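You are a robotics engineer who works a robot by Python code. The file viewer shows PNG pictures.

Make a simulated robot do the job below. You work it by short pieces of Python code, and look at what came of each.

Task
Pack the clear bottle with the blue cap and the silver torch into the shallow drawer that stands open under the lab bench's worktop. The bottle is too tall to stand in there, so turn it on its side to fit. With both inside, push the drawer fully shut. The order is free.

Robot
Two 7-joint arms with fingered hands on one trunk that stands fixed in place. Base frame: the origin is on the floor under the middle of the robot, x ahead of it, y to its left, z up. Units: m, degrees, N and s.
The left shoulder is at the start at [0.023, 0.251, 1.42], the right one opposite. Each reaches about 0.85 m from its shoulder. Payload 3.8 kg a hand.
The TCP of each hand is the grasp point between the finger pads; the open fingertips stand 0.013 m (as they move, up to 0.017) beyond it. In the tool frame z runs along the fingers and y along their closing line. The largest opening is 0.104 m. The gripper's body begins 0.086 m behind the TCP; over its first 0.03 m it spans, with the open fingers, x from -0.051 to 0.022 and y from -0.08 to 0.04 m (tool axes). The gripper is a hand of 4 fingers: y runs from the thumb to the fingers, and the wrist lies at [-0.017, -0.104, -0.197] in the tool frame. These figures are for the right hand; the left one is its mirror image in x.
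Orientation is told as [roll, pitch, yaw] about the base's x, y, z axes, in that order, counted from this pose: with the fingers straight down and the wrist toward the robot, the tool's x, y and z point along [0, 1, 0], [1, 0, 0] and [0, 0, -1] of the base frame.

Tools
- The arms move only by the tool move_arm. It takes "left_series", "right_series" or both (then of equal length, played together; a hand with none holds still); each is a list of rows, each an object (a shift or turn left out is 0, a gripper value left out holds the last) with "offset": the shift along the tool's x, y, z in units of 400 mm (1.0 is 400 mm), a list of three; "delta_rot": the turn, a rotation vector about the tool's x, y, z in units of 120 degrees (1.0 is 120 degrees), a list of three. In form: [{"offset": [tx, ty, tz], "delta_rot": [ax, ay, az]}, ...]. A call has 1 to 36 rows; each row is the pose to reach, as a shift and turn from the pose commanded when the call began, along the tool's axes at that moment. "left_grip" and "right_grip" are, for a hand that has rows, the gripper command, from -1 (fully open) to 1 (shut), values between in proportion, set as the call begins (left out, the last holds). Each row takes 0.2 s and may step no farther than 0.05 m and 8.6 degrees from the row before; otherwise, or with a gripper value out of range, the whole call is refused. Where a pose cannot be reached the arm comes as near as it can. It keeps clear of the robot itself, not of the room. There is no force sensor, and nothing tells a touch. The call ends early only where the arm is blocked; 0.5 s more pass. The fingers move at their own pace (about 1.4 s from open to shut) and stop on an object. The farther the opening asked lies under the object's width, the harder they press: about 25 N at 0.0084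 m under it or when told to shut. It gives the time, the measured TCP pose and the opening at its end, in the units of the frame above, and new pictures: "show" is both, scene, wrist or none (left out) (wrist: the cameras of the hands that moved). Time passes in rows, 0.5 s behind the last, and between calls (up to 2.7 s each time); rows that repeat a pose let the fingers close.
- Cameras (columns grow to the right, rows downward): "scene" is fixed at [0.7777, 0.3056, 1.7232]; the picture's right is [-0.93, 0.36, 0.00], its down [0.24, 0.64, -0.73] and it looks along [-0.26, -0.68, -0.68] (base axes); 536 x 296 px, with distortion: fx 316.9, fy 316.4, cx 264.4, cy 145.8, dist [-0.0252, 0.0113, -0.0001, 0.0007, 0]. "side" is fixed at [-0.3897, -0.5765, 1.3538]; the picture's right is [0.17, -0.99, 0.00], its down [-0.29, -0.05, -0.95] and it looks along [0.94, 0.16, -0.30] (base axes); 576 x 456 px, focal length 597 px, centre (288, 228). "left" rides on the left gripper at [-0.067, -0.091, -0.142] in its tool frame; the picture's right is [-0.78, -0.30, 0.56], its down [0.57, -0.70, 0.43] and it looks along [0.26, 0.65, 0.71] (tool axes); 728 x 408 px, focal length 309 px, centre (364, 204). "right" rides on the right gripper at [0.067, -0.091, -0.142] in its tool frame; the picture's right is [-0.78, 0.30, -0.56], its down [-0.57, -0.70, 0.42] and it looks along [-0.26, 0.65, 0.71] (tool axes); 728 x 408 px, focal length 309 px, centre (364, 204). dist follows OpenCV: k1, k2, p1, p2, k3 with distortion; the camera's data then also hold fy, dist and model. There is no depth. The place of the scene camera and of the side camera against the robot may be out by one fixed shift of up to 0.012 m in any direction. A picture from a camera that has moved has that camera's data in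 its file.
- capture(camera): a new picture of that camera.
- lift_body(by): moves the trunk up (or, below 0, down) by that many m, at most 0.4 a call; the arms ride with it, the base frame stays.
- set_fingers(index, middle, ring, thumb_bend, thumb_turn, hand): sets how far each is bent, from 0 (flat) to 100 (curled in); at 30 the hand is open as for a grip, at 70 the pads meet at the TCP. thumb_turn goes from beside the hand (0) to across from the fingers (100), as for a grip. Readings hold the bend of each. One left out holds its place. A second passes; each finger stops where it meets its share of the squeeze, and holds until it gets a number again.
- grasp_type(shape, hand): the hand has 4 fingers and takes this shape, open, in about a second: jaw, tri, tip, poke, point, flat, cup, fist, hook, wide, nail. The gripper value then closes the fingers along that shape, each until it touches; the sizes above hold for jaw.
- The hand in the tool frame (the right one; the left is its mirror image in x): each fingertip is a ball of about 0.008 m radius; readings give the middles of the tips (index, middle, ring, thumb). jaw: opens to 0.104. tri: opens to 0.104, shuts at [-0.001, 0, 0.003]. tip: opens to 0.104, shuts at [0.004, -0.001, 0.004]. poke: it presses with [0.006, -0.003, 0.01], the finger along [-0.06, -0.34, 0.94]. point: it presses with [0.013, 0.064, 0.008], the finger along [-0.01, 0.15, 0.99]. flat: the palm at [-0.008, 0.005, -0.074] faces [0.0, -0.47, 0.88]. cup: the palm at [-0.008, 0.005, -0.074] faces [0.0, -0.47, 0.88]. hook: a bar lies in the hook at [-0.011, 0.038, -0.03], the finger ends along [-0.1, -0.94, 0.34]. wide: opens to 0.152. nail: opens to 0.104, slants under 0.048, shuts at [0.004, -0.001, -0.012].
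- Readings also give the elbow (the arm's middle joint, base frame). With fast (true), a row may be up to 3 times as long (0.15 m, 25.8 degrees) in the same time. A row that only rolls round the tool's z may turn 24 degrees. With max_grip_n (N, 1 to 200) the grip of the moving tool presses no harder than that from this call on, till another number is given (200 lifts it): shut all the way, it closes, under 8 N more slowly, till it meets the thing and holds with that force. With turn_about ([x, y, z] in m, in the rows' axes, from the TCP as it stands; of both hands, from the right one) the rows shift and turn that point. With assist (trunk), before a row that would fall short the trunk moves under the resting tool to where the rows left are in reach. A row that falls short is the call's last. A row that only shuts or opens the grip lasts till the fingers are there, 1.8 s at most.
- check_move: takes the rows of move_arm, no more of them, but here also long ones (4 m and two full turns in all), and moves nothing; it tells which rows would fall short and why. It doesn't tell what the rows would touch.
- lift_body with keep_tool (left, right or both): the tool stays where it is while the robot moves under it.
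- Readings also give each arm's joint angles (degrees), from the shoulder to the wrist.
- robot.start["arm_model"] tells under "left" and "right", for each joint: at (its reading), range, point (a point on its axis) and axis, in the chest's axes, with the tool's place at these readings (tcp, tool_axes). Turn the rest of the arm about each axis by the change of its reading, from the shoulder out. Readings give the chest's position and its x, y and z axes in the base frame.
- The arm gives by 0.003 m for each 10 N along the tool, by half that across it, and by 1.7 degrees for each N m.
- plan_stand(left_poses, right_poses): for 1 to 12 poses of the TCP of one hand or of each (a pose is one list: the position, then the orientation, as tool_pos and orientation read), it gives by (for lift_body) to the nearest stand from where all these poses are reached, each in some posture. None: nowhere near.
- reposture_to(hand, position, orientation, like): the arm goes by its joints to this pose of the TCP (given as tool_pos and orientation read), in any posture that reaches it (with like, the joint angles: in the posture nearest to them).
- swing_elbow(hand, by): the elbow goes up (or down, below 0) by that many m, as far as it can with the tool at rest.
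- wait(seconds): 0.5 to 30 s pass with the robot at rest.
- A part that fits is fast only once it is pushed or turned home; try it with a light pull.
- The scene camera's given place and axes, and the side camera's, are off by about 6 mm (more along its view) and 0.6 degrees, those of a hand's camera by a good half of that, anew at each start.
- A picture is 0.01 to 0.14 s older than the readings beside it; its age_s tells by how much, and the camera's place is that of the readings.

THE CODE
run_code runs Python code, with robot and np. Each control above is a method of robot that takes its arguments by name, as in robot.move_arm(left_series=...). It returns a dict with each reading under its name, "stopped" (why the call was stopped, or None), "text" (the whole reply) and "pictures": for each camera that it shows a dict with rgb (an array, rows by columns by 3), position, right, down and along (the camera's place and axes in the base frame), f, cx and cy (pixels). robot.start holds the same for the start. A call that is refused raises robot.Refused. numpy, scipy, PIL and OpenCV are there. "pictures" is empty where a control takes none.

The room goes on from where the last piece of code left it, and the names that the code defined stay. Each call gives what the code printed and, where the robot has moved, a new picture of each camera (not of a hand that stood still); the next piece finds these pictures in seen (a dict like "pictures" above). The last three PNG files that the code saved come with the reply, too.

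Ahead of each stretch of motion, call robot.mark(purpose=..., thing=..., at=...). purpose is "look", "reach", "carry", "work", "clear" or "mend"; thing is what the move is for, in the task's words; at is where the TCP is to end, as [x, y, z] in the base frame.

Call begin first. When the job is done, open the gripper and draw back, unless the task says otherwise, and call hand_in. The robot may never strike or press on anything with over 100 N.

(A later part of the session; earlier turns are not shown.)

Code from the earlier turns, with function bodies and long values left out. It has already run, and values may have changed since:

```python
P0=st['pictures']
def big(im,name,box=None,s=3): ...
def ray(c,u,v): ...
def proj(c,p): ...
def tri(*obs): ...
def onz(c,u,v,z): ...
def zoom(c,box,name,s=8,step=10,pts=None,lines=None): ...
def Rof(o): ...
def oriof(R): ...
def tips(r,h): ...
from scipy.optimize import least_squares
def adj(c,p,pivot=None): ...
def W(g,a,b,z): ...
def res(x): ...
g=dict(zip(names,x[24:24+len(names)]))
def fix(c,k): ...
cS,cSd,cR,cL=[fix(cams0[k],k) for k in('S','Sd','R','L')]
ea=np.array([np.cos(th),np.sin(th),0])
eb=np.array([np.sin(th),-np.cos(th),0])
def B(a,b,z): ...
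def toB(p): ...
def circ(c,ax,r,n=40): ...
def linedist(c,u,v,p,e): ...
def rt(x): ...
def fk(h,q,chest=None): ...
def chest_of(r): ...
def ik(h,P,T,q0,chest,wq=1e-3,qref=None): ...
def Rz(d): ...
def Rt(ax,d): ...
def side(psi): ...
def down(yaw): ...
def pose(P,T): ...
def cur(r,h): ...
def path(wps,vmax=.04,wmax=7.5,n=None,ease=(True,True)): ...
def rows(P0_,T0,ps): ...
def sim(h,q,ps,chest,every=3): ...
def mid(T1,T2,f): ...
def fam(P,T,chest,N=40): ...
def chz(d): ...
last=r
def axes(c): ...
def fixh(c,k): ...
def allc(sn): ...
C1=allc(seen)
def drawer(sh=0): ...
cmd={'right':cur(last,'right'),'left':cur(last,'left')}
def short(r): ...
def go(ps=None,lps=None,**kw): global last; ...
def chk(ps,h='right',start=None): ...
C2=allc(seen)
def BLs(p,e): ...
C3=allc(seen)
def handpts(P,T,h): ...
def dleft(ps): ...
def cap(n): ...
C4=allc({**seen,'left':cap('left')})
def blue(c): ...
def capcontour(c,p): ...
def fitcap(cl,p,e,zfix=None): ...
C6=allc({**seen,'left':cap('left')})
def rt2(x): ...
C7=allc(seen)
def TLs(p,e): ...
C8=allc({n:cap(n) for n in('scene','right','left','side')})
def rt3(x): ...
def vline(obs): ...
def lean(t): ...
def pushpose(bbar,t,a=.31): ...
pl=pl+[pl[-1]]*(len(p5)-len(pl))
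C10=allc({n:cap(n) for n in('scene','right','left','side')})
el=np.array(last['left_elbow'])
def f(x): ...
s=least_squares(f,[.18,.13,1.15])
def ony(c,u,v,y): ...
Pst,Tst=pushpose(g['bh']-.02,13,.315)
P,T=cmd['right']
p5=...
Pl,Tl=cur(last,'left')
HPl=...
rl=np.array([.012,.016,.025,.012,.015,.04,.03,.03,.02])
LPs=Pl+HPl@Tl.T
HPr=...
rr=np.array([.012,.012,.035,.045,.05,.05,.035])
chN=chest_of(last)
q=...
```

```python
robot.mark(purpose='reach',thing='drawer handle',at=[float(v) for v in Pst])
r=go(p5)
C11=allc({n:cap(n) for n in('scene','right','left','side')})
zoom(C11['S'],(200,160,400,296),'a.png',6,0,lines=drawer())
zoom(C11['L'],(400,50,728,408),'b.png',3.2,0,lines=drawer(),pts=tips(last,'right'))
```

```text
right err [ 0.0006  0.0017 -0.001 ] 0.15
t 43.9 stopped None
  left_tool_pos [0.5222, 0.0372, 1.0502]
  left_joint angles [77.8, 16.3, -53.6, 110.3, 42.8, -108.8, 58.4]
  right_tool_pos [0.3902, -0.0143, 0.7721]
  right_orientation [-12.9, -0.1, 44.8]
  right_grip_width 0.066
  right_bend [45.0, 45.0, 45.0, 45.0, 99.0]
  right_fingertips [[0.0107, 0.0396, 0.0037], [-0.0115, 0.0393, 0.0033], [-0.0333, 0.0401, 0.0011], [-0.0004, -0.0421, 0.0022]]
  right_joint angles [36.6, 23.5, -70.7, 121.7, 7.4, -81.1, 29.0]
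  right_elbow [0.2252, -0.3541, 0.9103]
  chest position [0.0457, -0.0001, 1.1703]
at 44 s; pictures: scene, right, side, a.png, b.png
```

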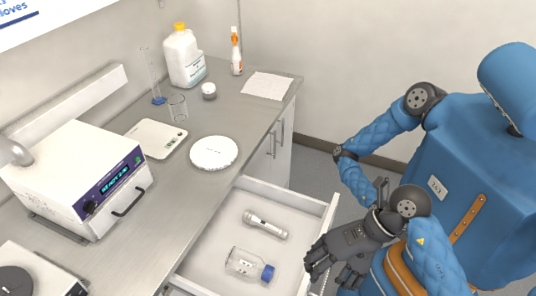

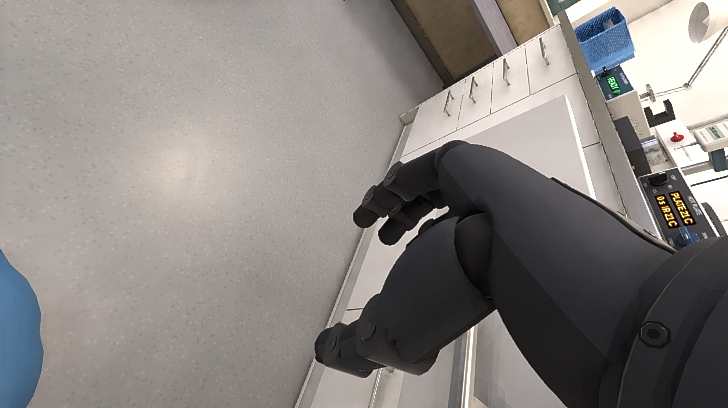

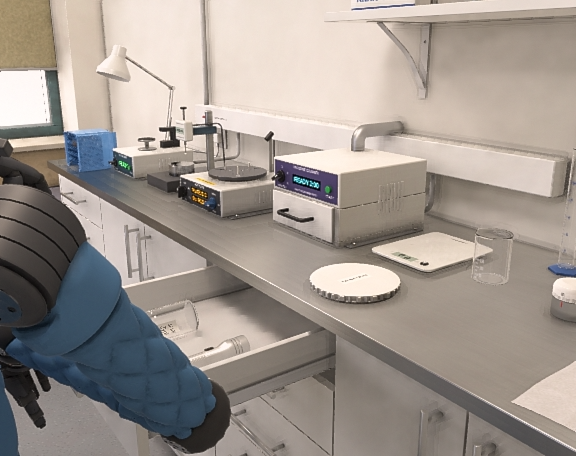

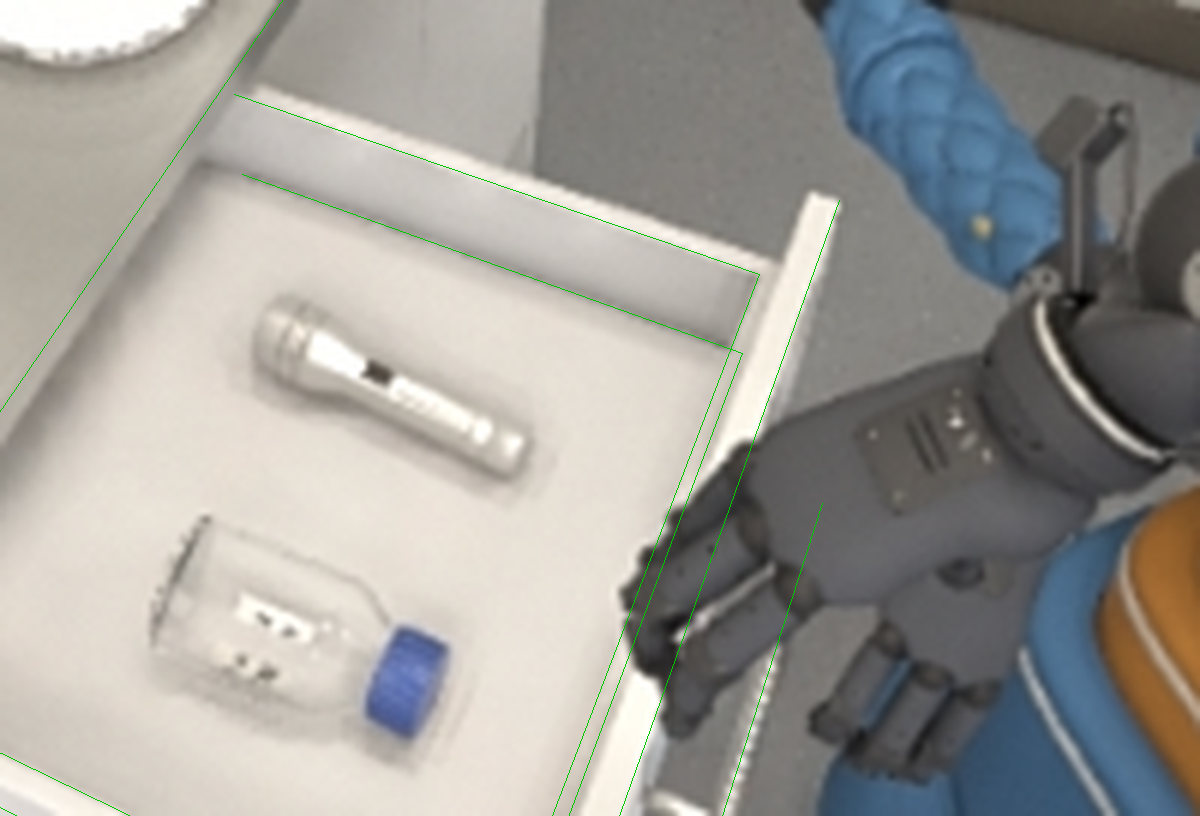

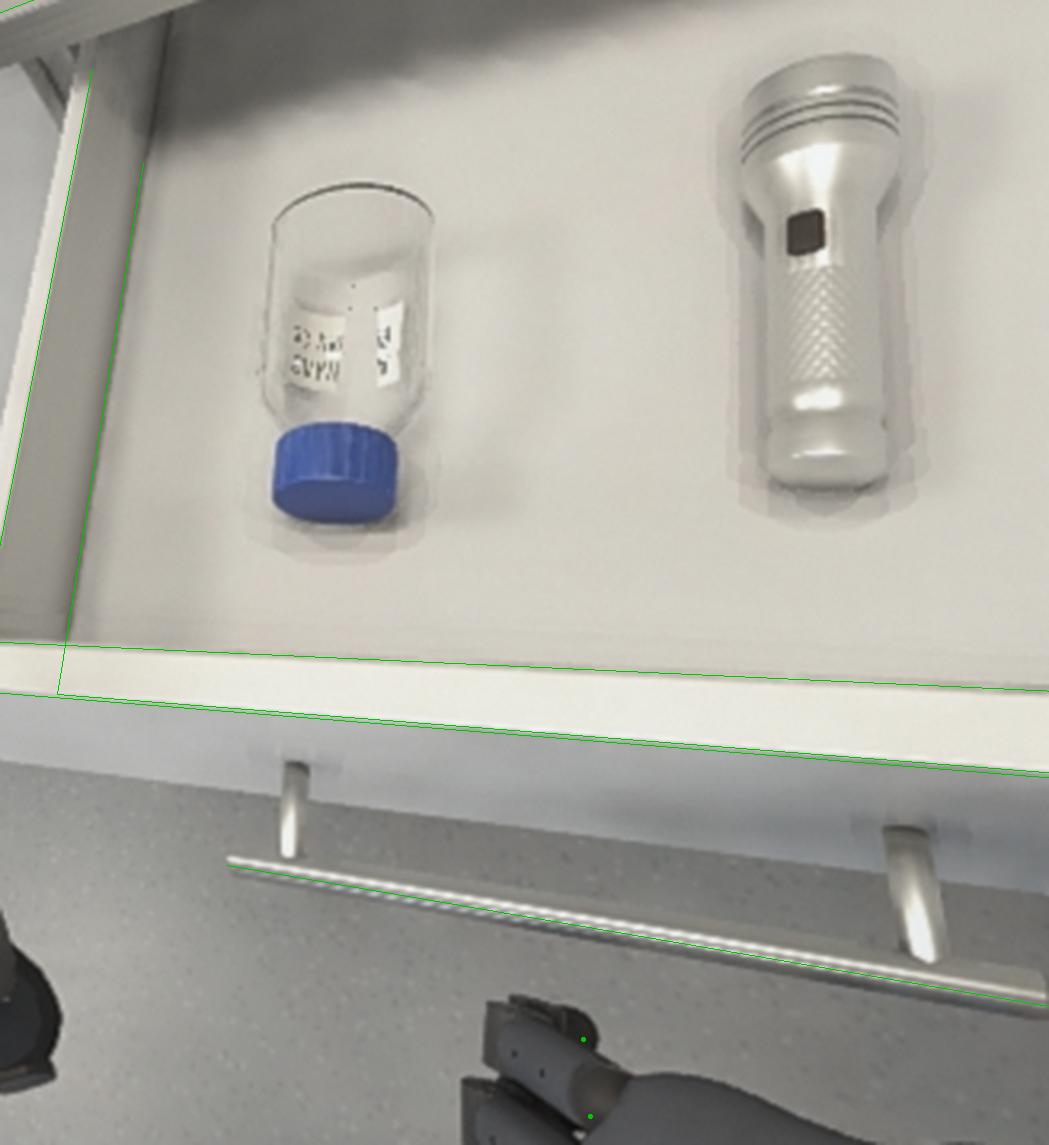

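```python
b0=g['bh']-.02;b1=g['bh']+.383-.015
w=np.array([.010,.010,.010,.015,.021]+[.026]*10+[.021,.016,.011,.007,.004]);u=np.cumsum(w)/w.sum()
p6=[pushpose(b0+(b1-b0)*f,13+(32-13)*f,.315) for f in u]
q=np.array(last['right_joint angles']);chN=chest_of(last);mins=[]
for f,(P_,T_) in zip(u,p6):
    q=ik('right',P_,T_,q,chN,wq=.02)[0];pts=fk('right',q,chN)[2];sh=max(0,(b1-b0)*f-.02)
    fa=np.linspace(pts[3],pts[5],20);edge=np.array([B(a_,g['bF']+sh,g['zF']) for a_ in np.linspace(g['aR'],g['aL'],30)])
    mins.append(np.linalg.norm(fa[:,None]-edge[None],axis=2).min().round(3))
print(mins);chk(p6)
Pend=pushpose(g['bh']+.385,32,.315)[0]
robot.mark(purpose='work',thing='drawer',at=[float(v) for v in Pend])
r=go(p6)
C12=allc({n:cap(n) for n in('scene','right','left','side')})
zoom(C12['Sd'],(150,230,400,456),'a.png',5,10)
zoom(C12['L'],(380,0,728,200),'b.png',4,10,pts=tips(last,'right'))
```

```text
[np.float64(0.087), np.float64(0.086), np.float64(0.09), np.float64(0.095), np.float64(0.102), np.float64(0.111), np.float64(0.121), np.float64(0.13), np.float64(0.139), np.float64(0.148), np.float64(0.157), np.float64(0.162), np.float64(0.164), np.float64(0.166), np.float64(0.168), np.float64(0.169), np.float64(0.17), np.float64(0.171), np.float64(0.172), np.float64(0.172)]
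every row is in reach
right fingertips at the last pose, as now bent (base frame): [[0.696, -0.267, 0.753], [0.709, -0.28, 0.764], [0.721, -0.292, 0.778], [0.644, -0.331, 0.759]]
right err [ 0.0007 -0.0007  0.    ] 0.2
t 48.5 stopped None
  left_tool_pos [0.5225, 0.0369, 1.0524]
  left_joint angles [77.8, 16.3, -53.6, 110.5, 42.8, -108.9, 58.5]
  right_tool_pos [0.6725, -0.3005, 0.7609]
  right_orientation [-32.1, -0.1, 44.7]
  right_grip_width 0.0667
  right_bend [45.0, 45.0, 45.0, 44.0, 99.0]
  right_fingertips [[0.0107, 0.0396, 0.0037], [-0.0115, 0.0393, 0.0033], [-0.0325, 0.0401, -0.0003], [-0.0004, -0.0421, 0.0022]]
  right_joint angles [56.2, 40.5, -65.6, 76.2, 34.4, -37.2, -8.2]
  right_elbow [0.2739, -0.4401, 1.0079]
  chest position [0.0475, -0.0012, 1.1697]
at 49 s; pictures: scene, right, side, a.png, b.png
```

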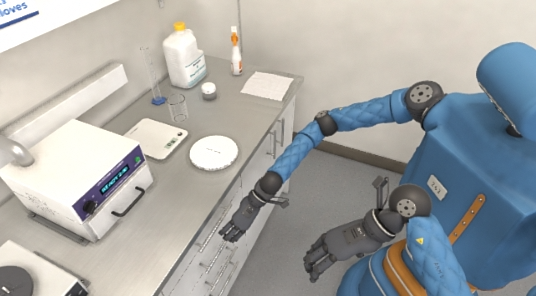

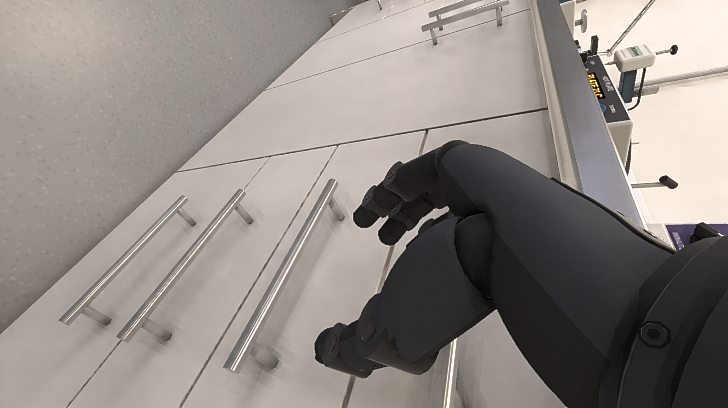

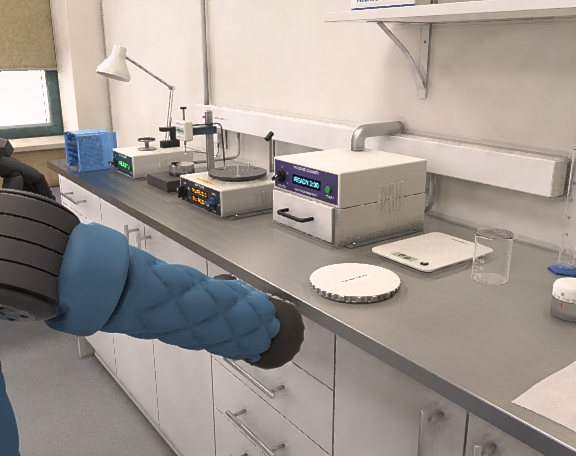

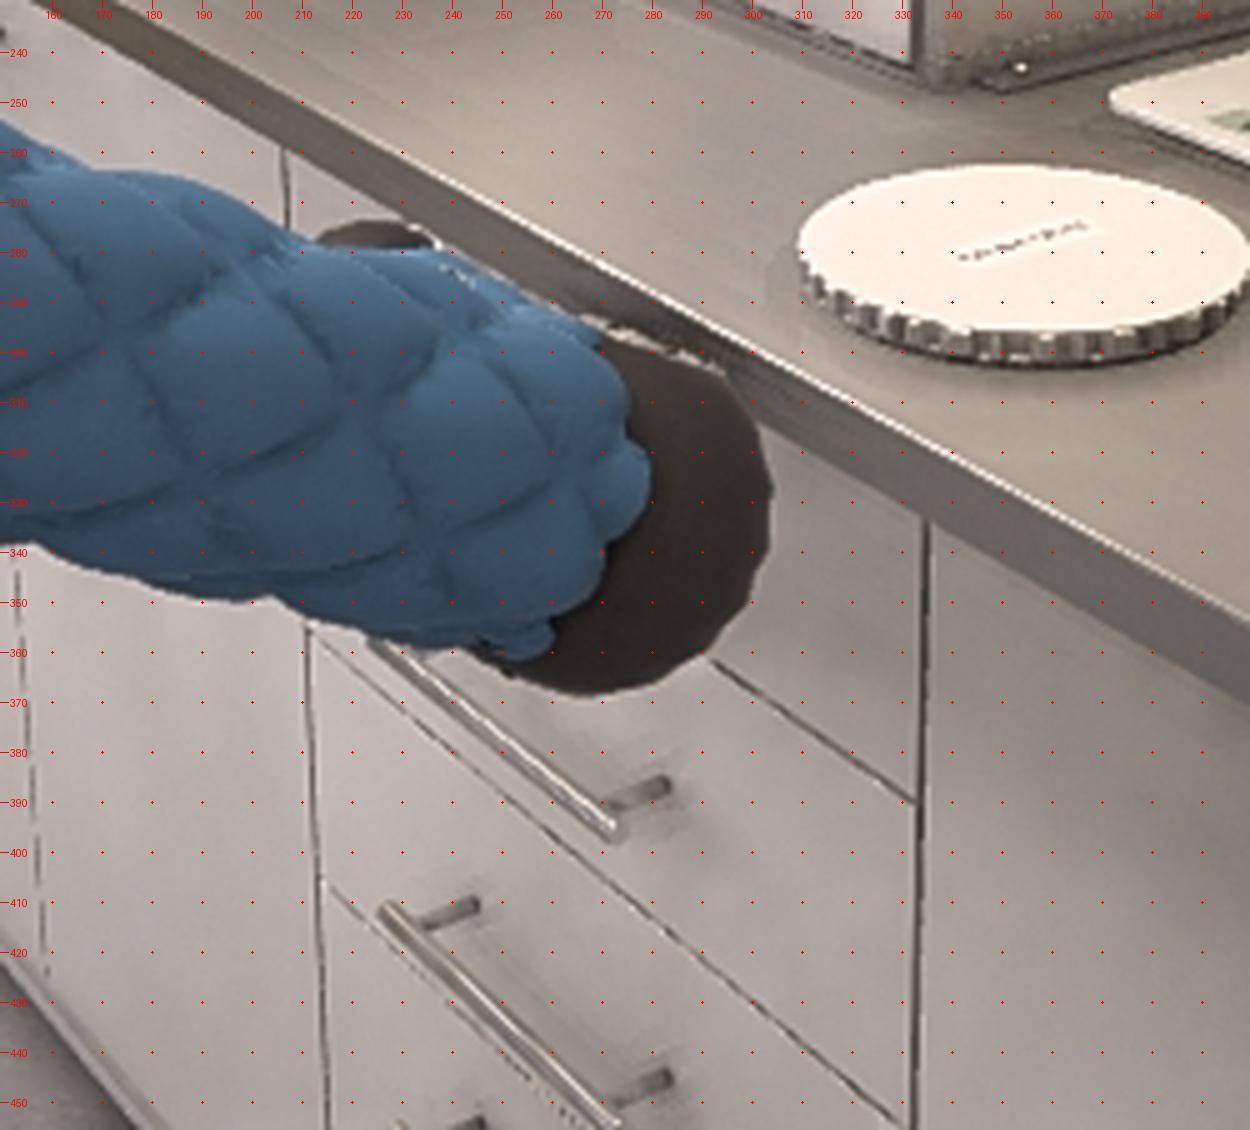

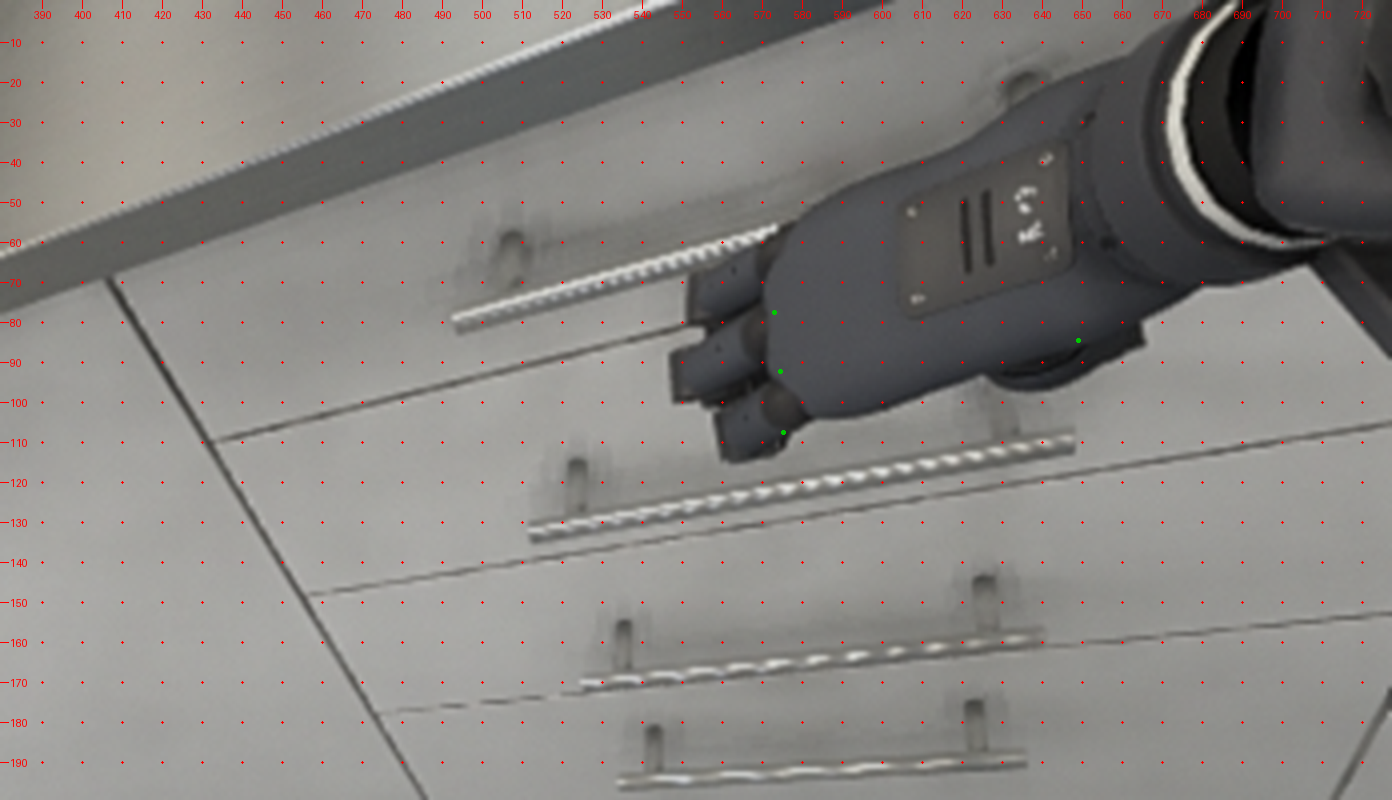

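```python
def ona(c,u,v,a):
    o,d=ray(c,u,v);return toB(o+d*(a-o@ea)/(d@ea))
for uv in((492.7,80.5),(511.7,132.4),(524.5,170.3),(533.8,194.5)): print('bar end',ona(C12['L'],*uv,g['ahL']))
for uv in((507.3,58.5),(523.5,115.3),(535.2,155.3),(542.8,181.5)): print('post',ona(C12['L'],*uv,g['ahL']-.022))
zoom(C12['R'],(250,80,580,200),'a.png',4.5,10)
zoom(C12['R'],(300,300,520,408),'b.png',5,10,lines=[[B(a_,b_,g['zh']) for a_ in(.21,.3)] for b_ in(g['bh']+.383,)])
zoom(C12['S'],(170,150,290,296),'c.png',7,0)
```

```text
bar end [0.4122 0.7256 0.8042]
bar end [0.4122 0.7274 0.6599]
bar end [0.4122 0.722  0.5233]
bar end [0.4122 0.7261 0.3948]
post [0.3902 0.7585 0.8107]
post [0.3902 0.7553 0.6706]
post [0.3902 0.7547 0.5298]
post [0.3902 0.7535 0.4103]
at 49 s; pictures: a.png, b.png, c.png
```

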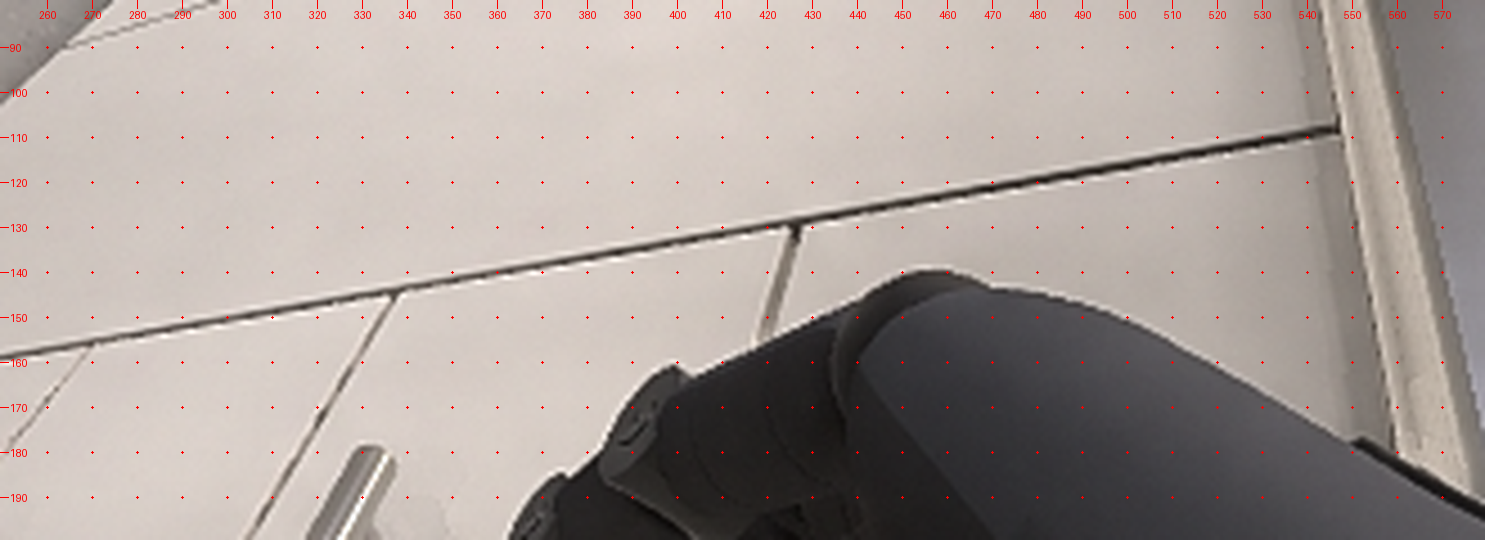

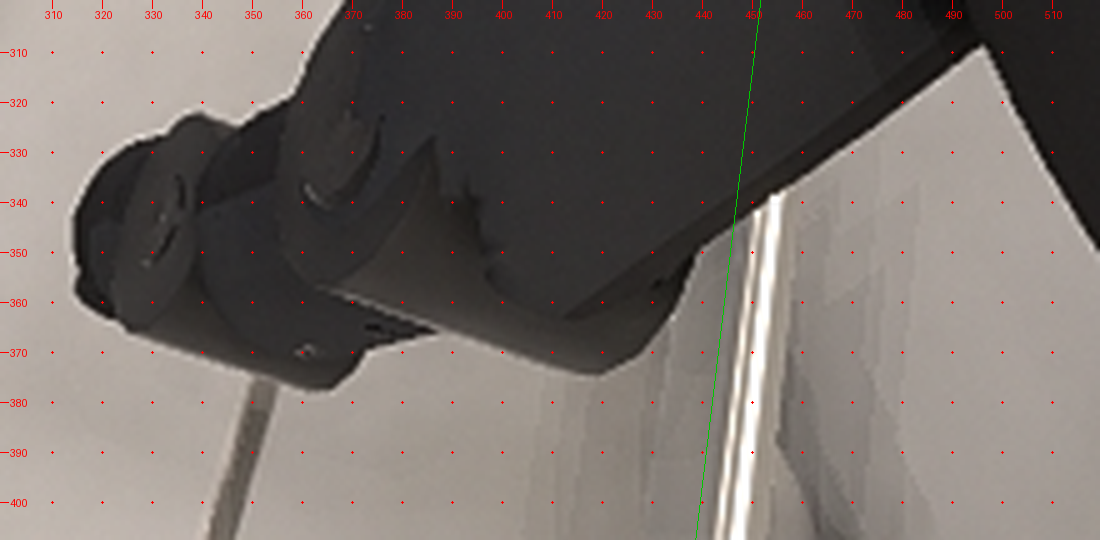

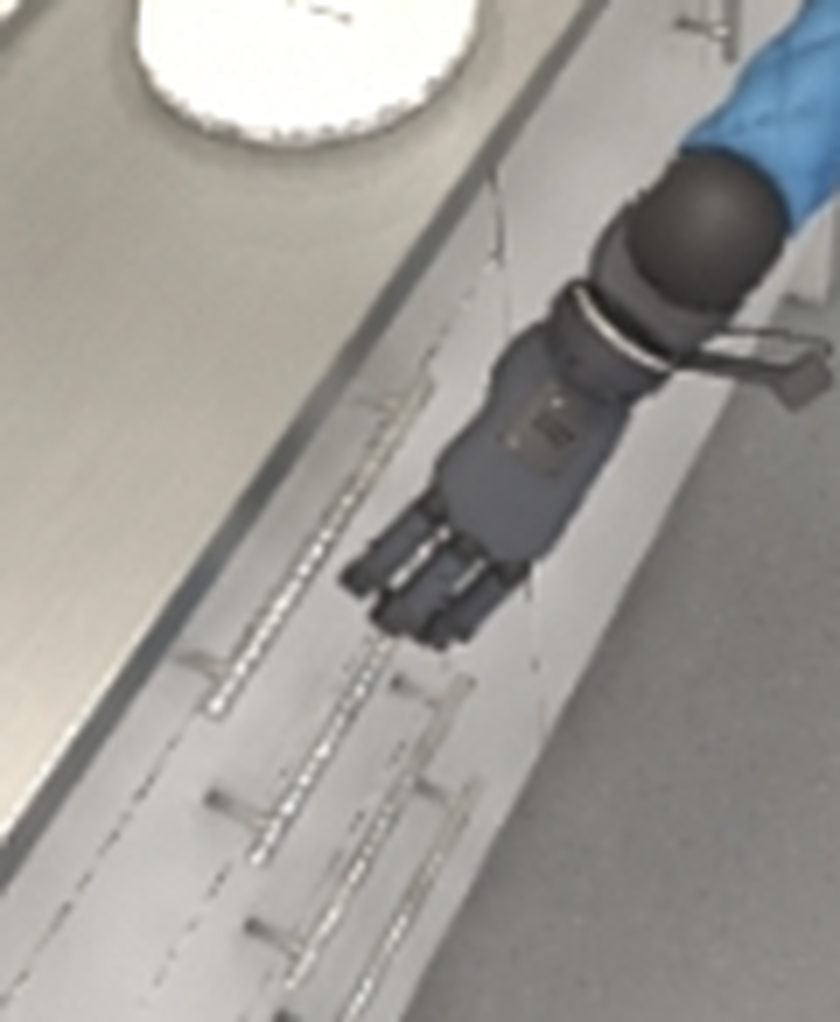

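```python
P,T=cmd['right']
Pe=B(.22,.54,.86)
p7=path([(P,T),(P-eb*.045+[0,0,.012],T),(Pe,lean(22))],vmax=.035);chk(p7)
robot.mark(purpose='clear',thing='drawer',at=[float(v) for v in Pe])
r=go(p7,right_grip=-1)
C13=allc({n:cap(n) for n in('scene','right','left','side')})
zoom(C13['L'],(380,0,728,200),'b.png',4,10)
a=np.hstack([P0['scene']['rgb'][:, :310],C13['S']['rgb'][:, :310]]);big(a,'a.png',None,2.5)
```

```text
every row is in reach
right fingertips at the last pose, as now bent (base frame): [[0.56, -0.194, 0.853], [0.574, -0.208, 0.861], [0.587, -0.221, 0.873], [0.508, -0.258, 0.857]]
right err [ 0.0002 -0.0009  0.0006] 0.52
t 50.8 stopped None
  left_tool_pos [0.5226, 0.037, 1.0523]
  left_joint angles [77.8, 16.3, -53.6, 110.4, 42.8, -108.8, 58.4]
  right_tool_pos [0.537, -0.2287, 0.8606]
  right_orientation [-22.5, 0.0, 44.7]
  right_grip_width 0.1027
  right_bend [31.0, 30.0, 30.0, 34.0, 98.0]
  right_fingertips [[0.012, 0.0572, 0.0031], [-0.0112, 0.0592, 0.0035], [-0.0351, 0.0603, -0.0003], [0.0005, -0.0604, 0.0011]]
  right_joint angles [53.4, 52.9, -59.5, 117.4, 37.2, -63.1, 9.5]
  right_elbow [0.228, -0.4922, 1.0357]
  chest position [0.0471, -0.0011, 1.1701]
at 51 s; pictures: scene, right, side, b.png, a.png
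```

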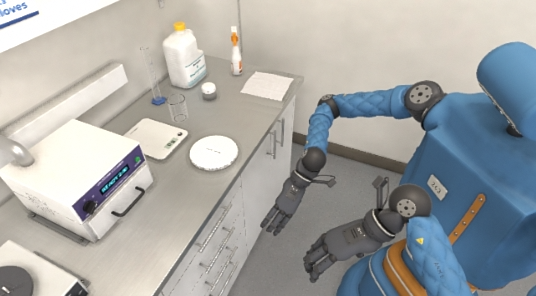

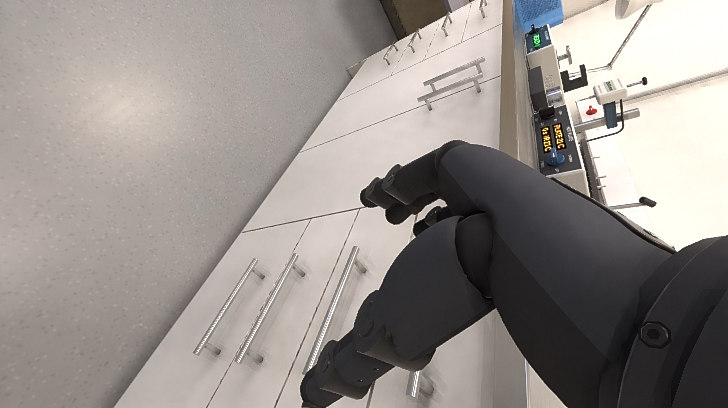

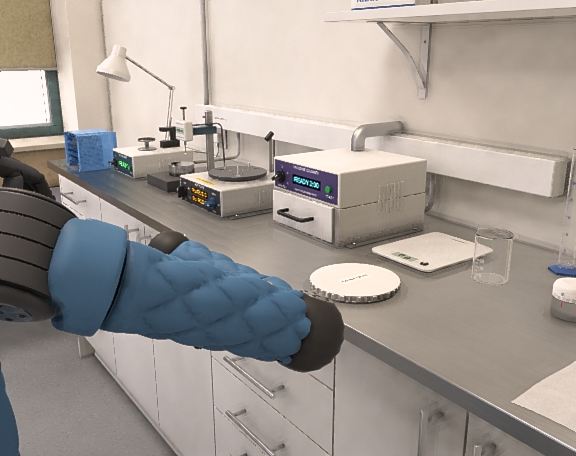

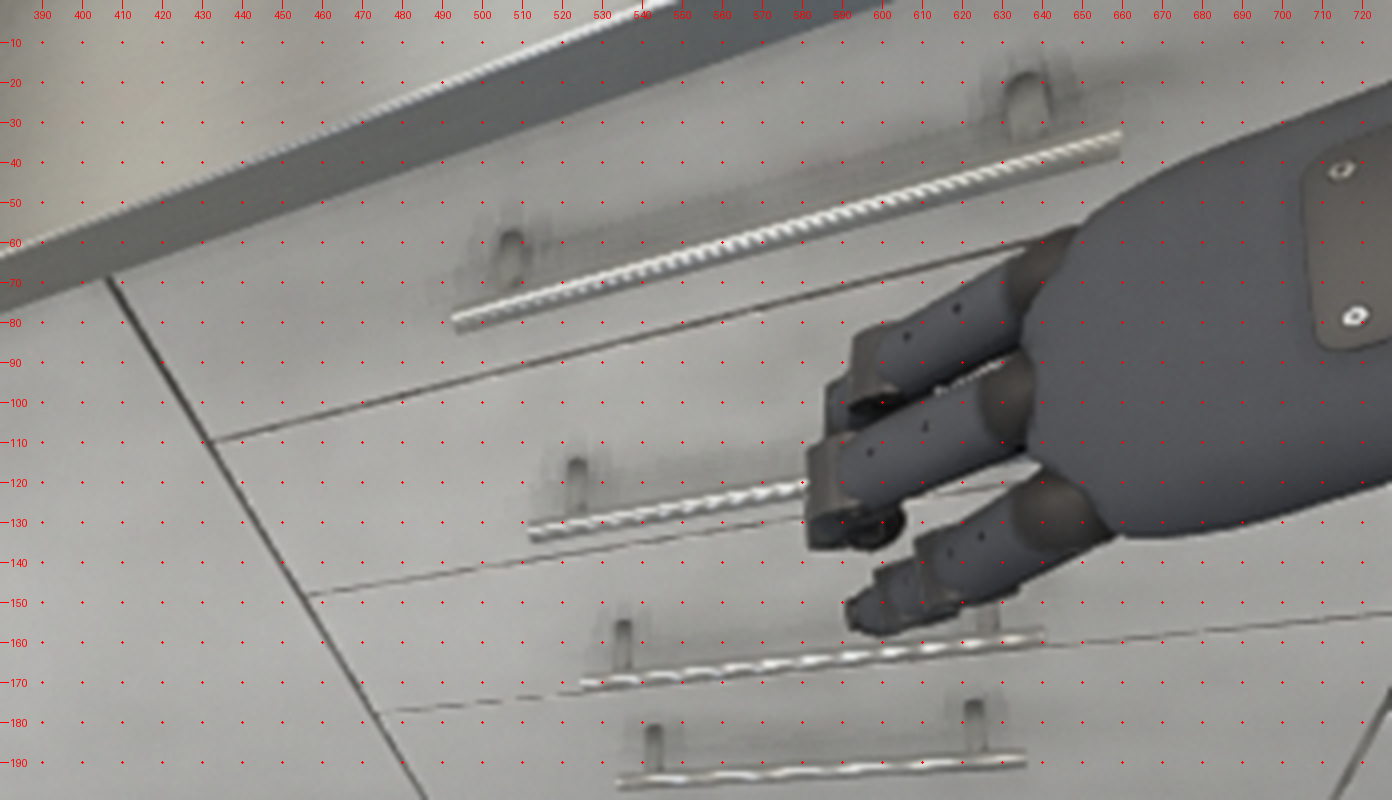

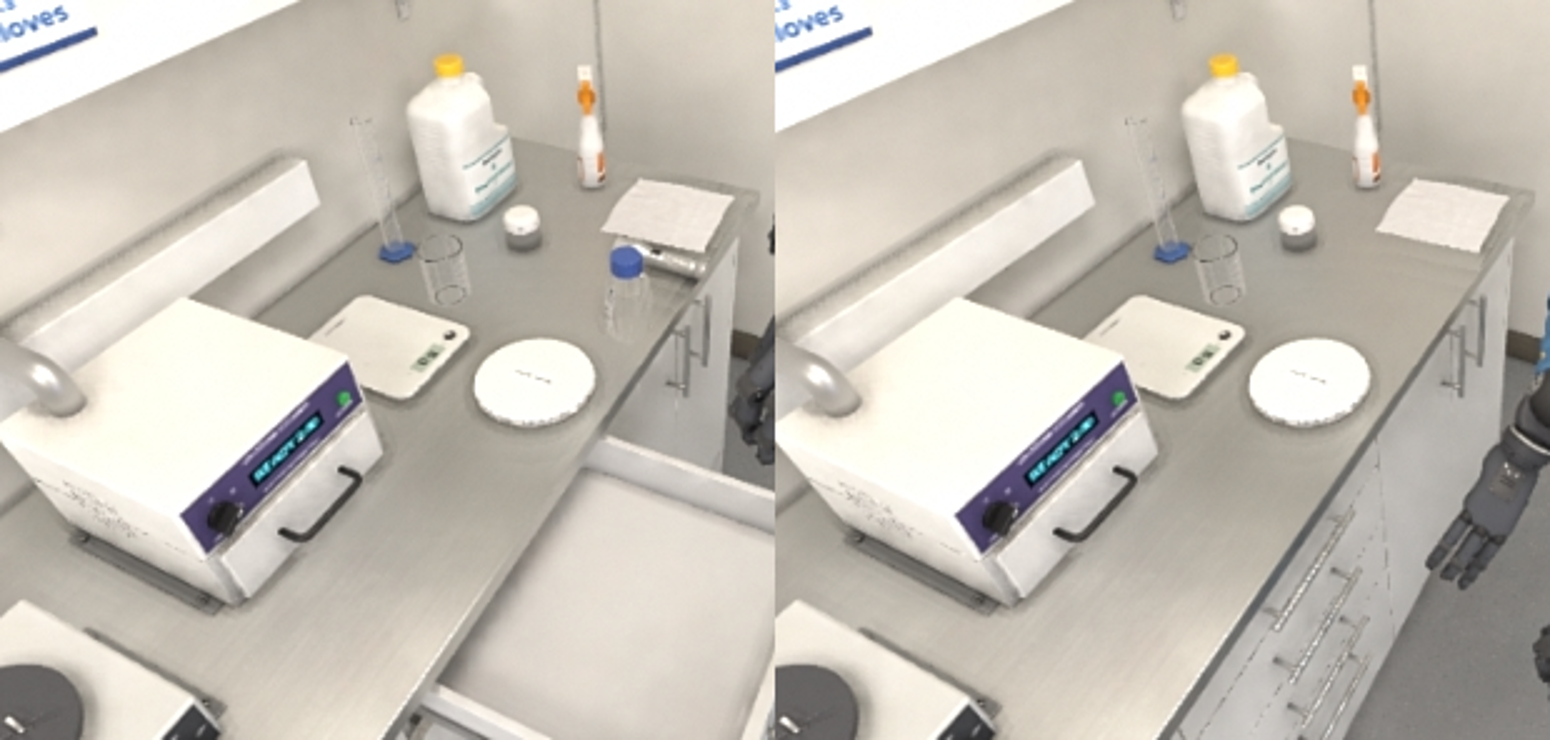

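Request:
hand_in()

```text
Handed in.
```

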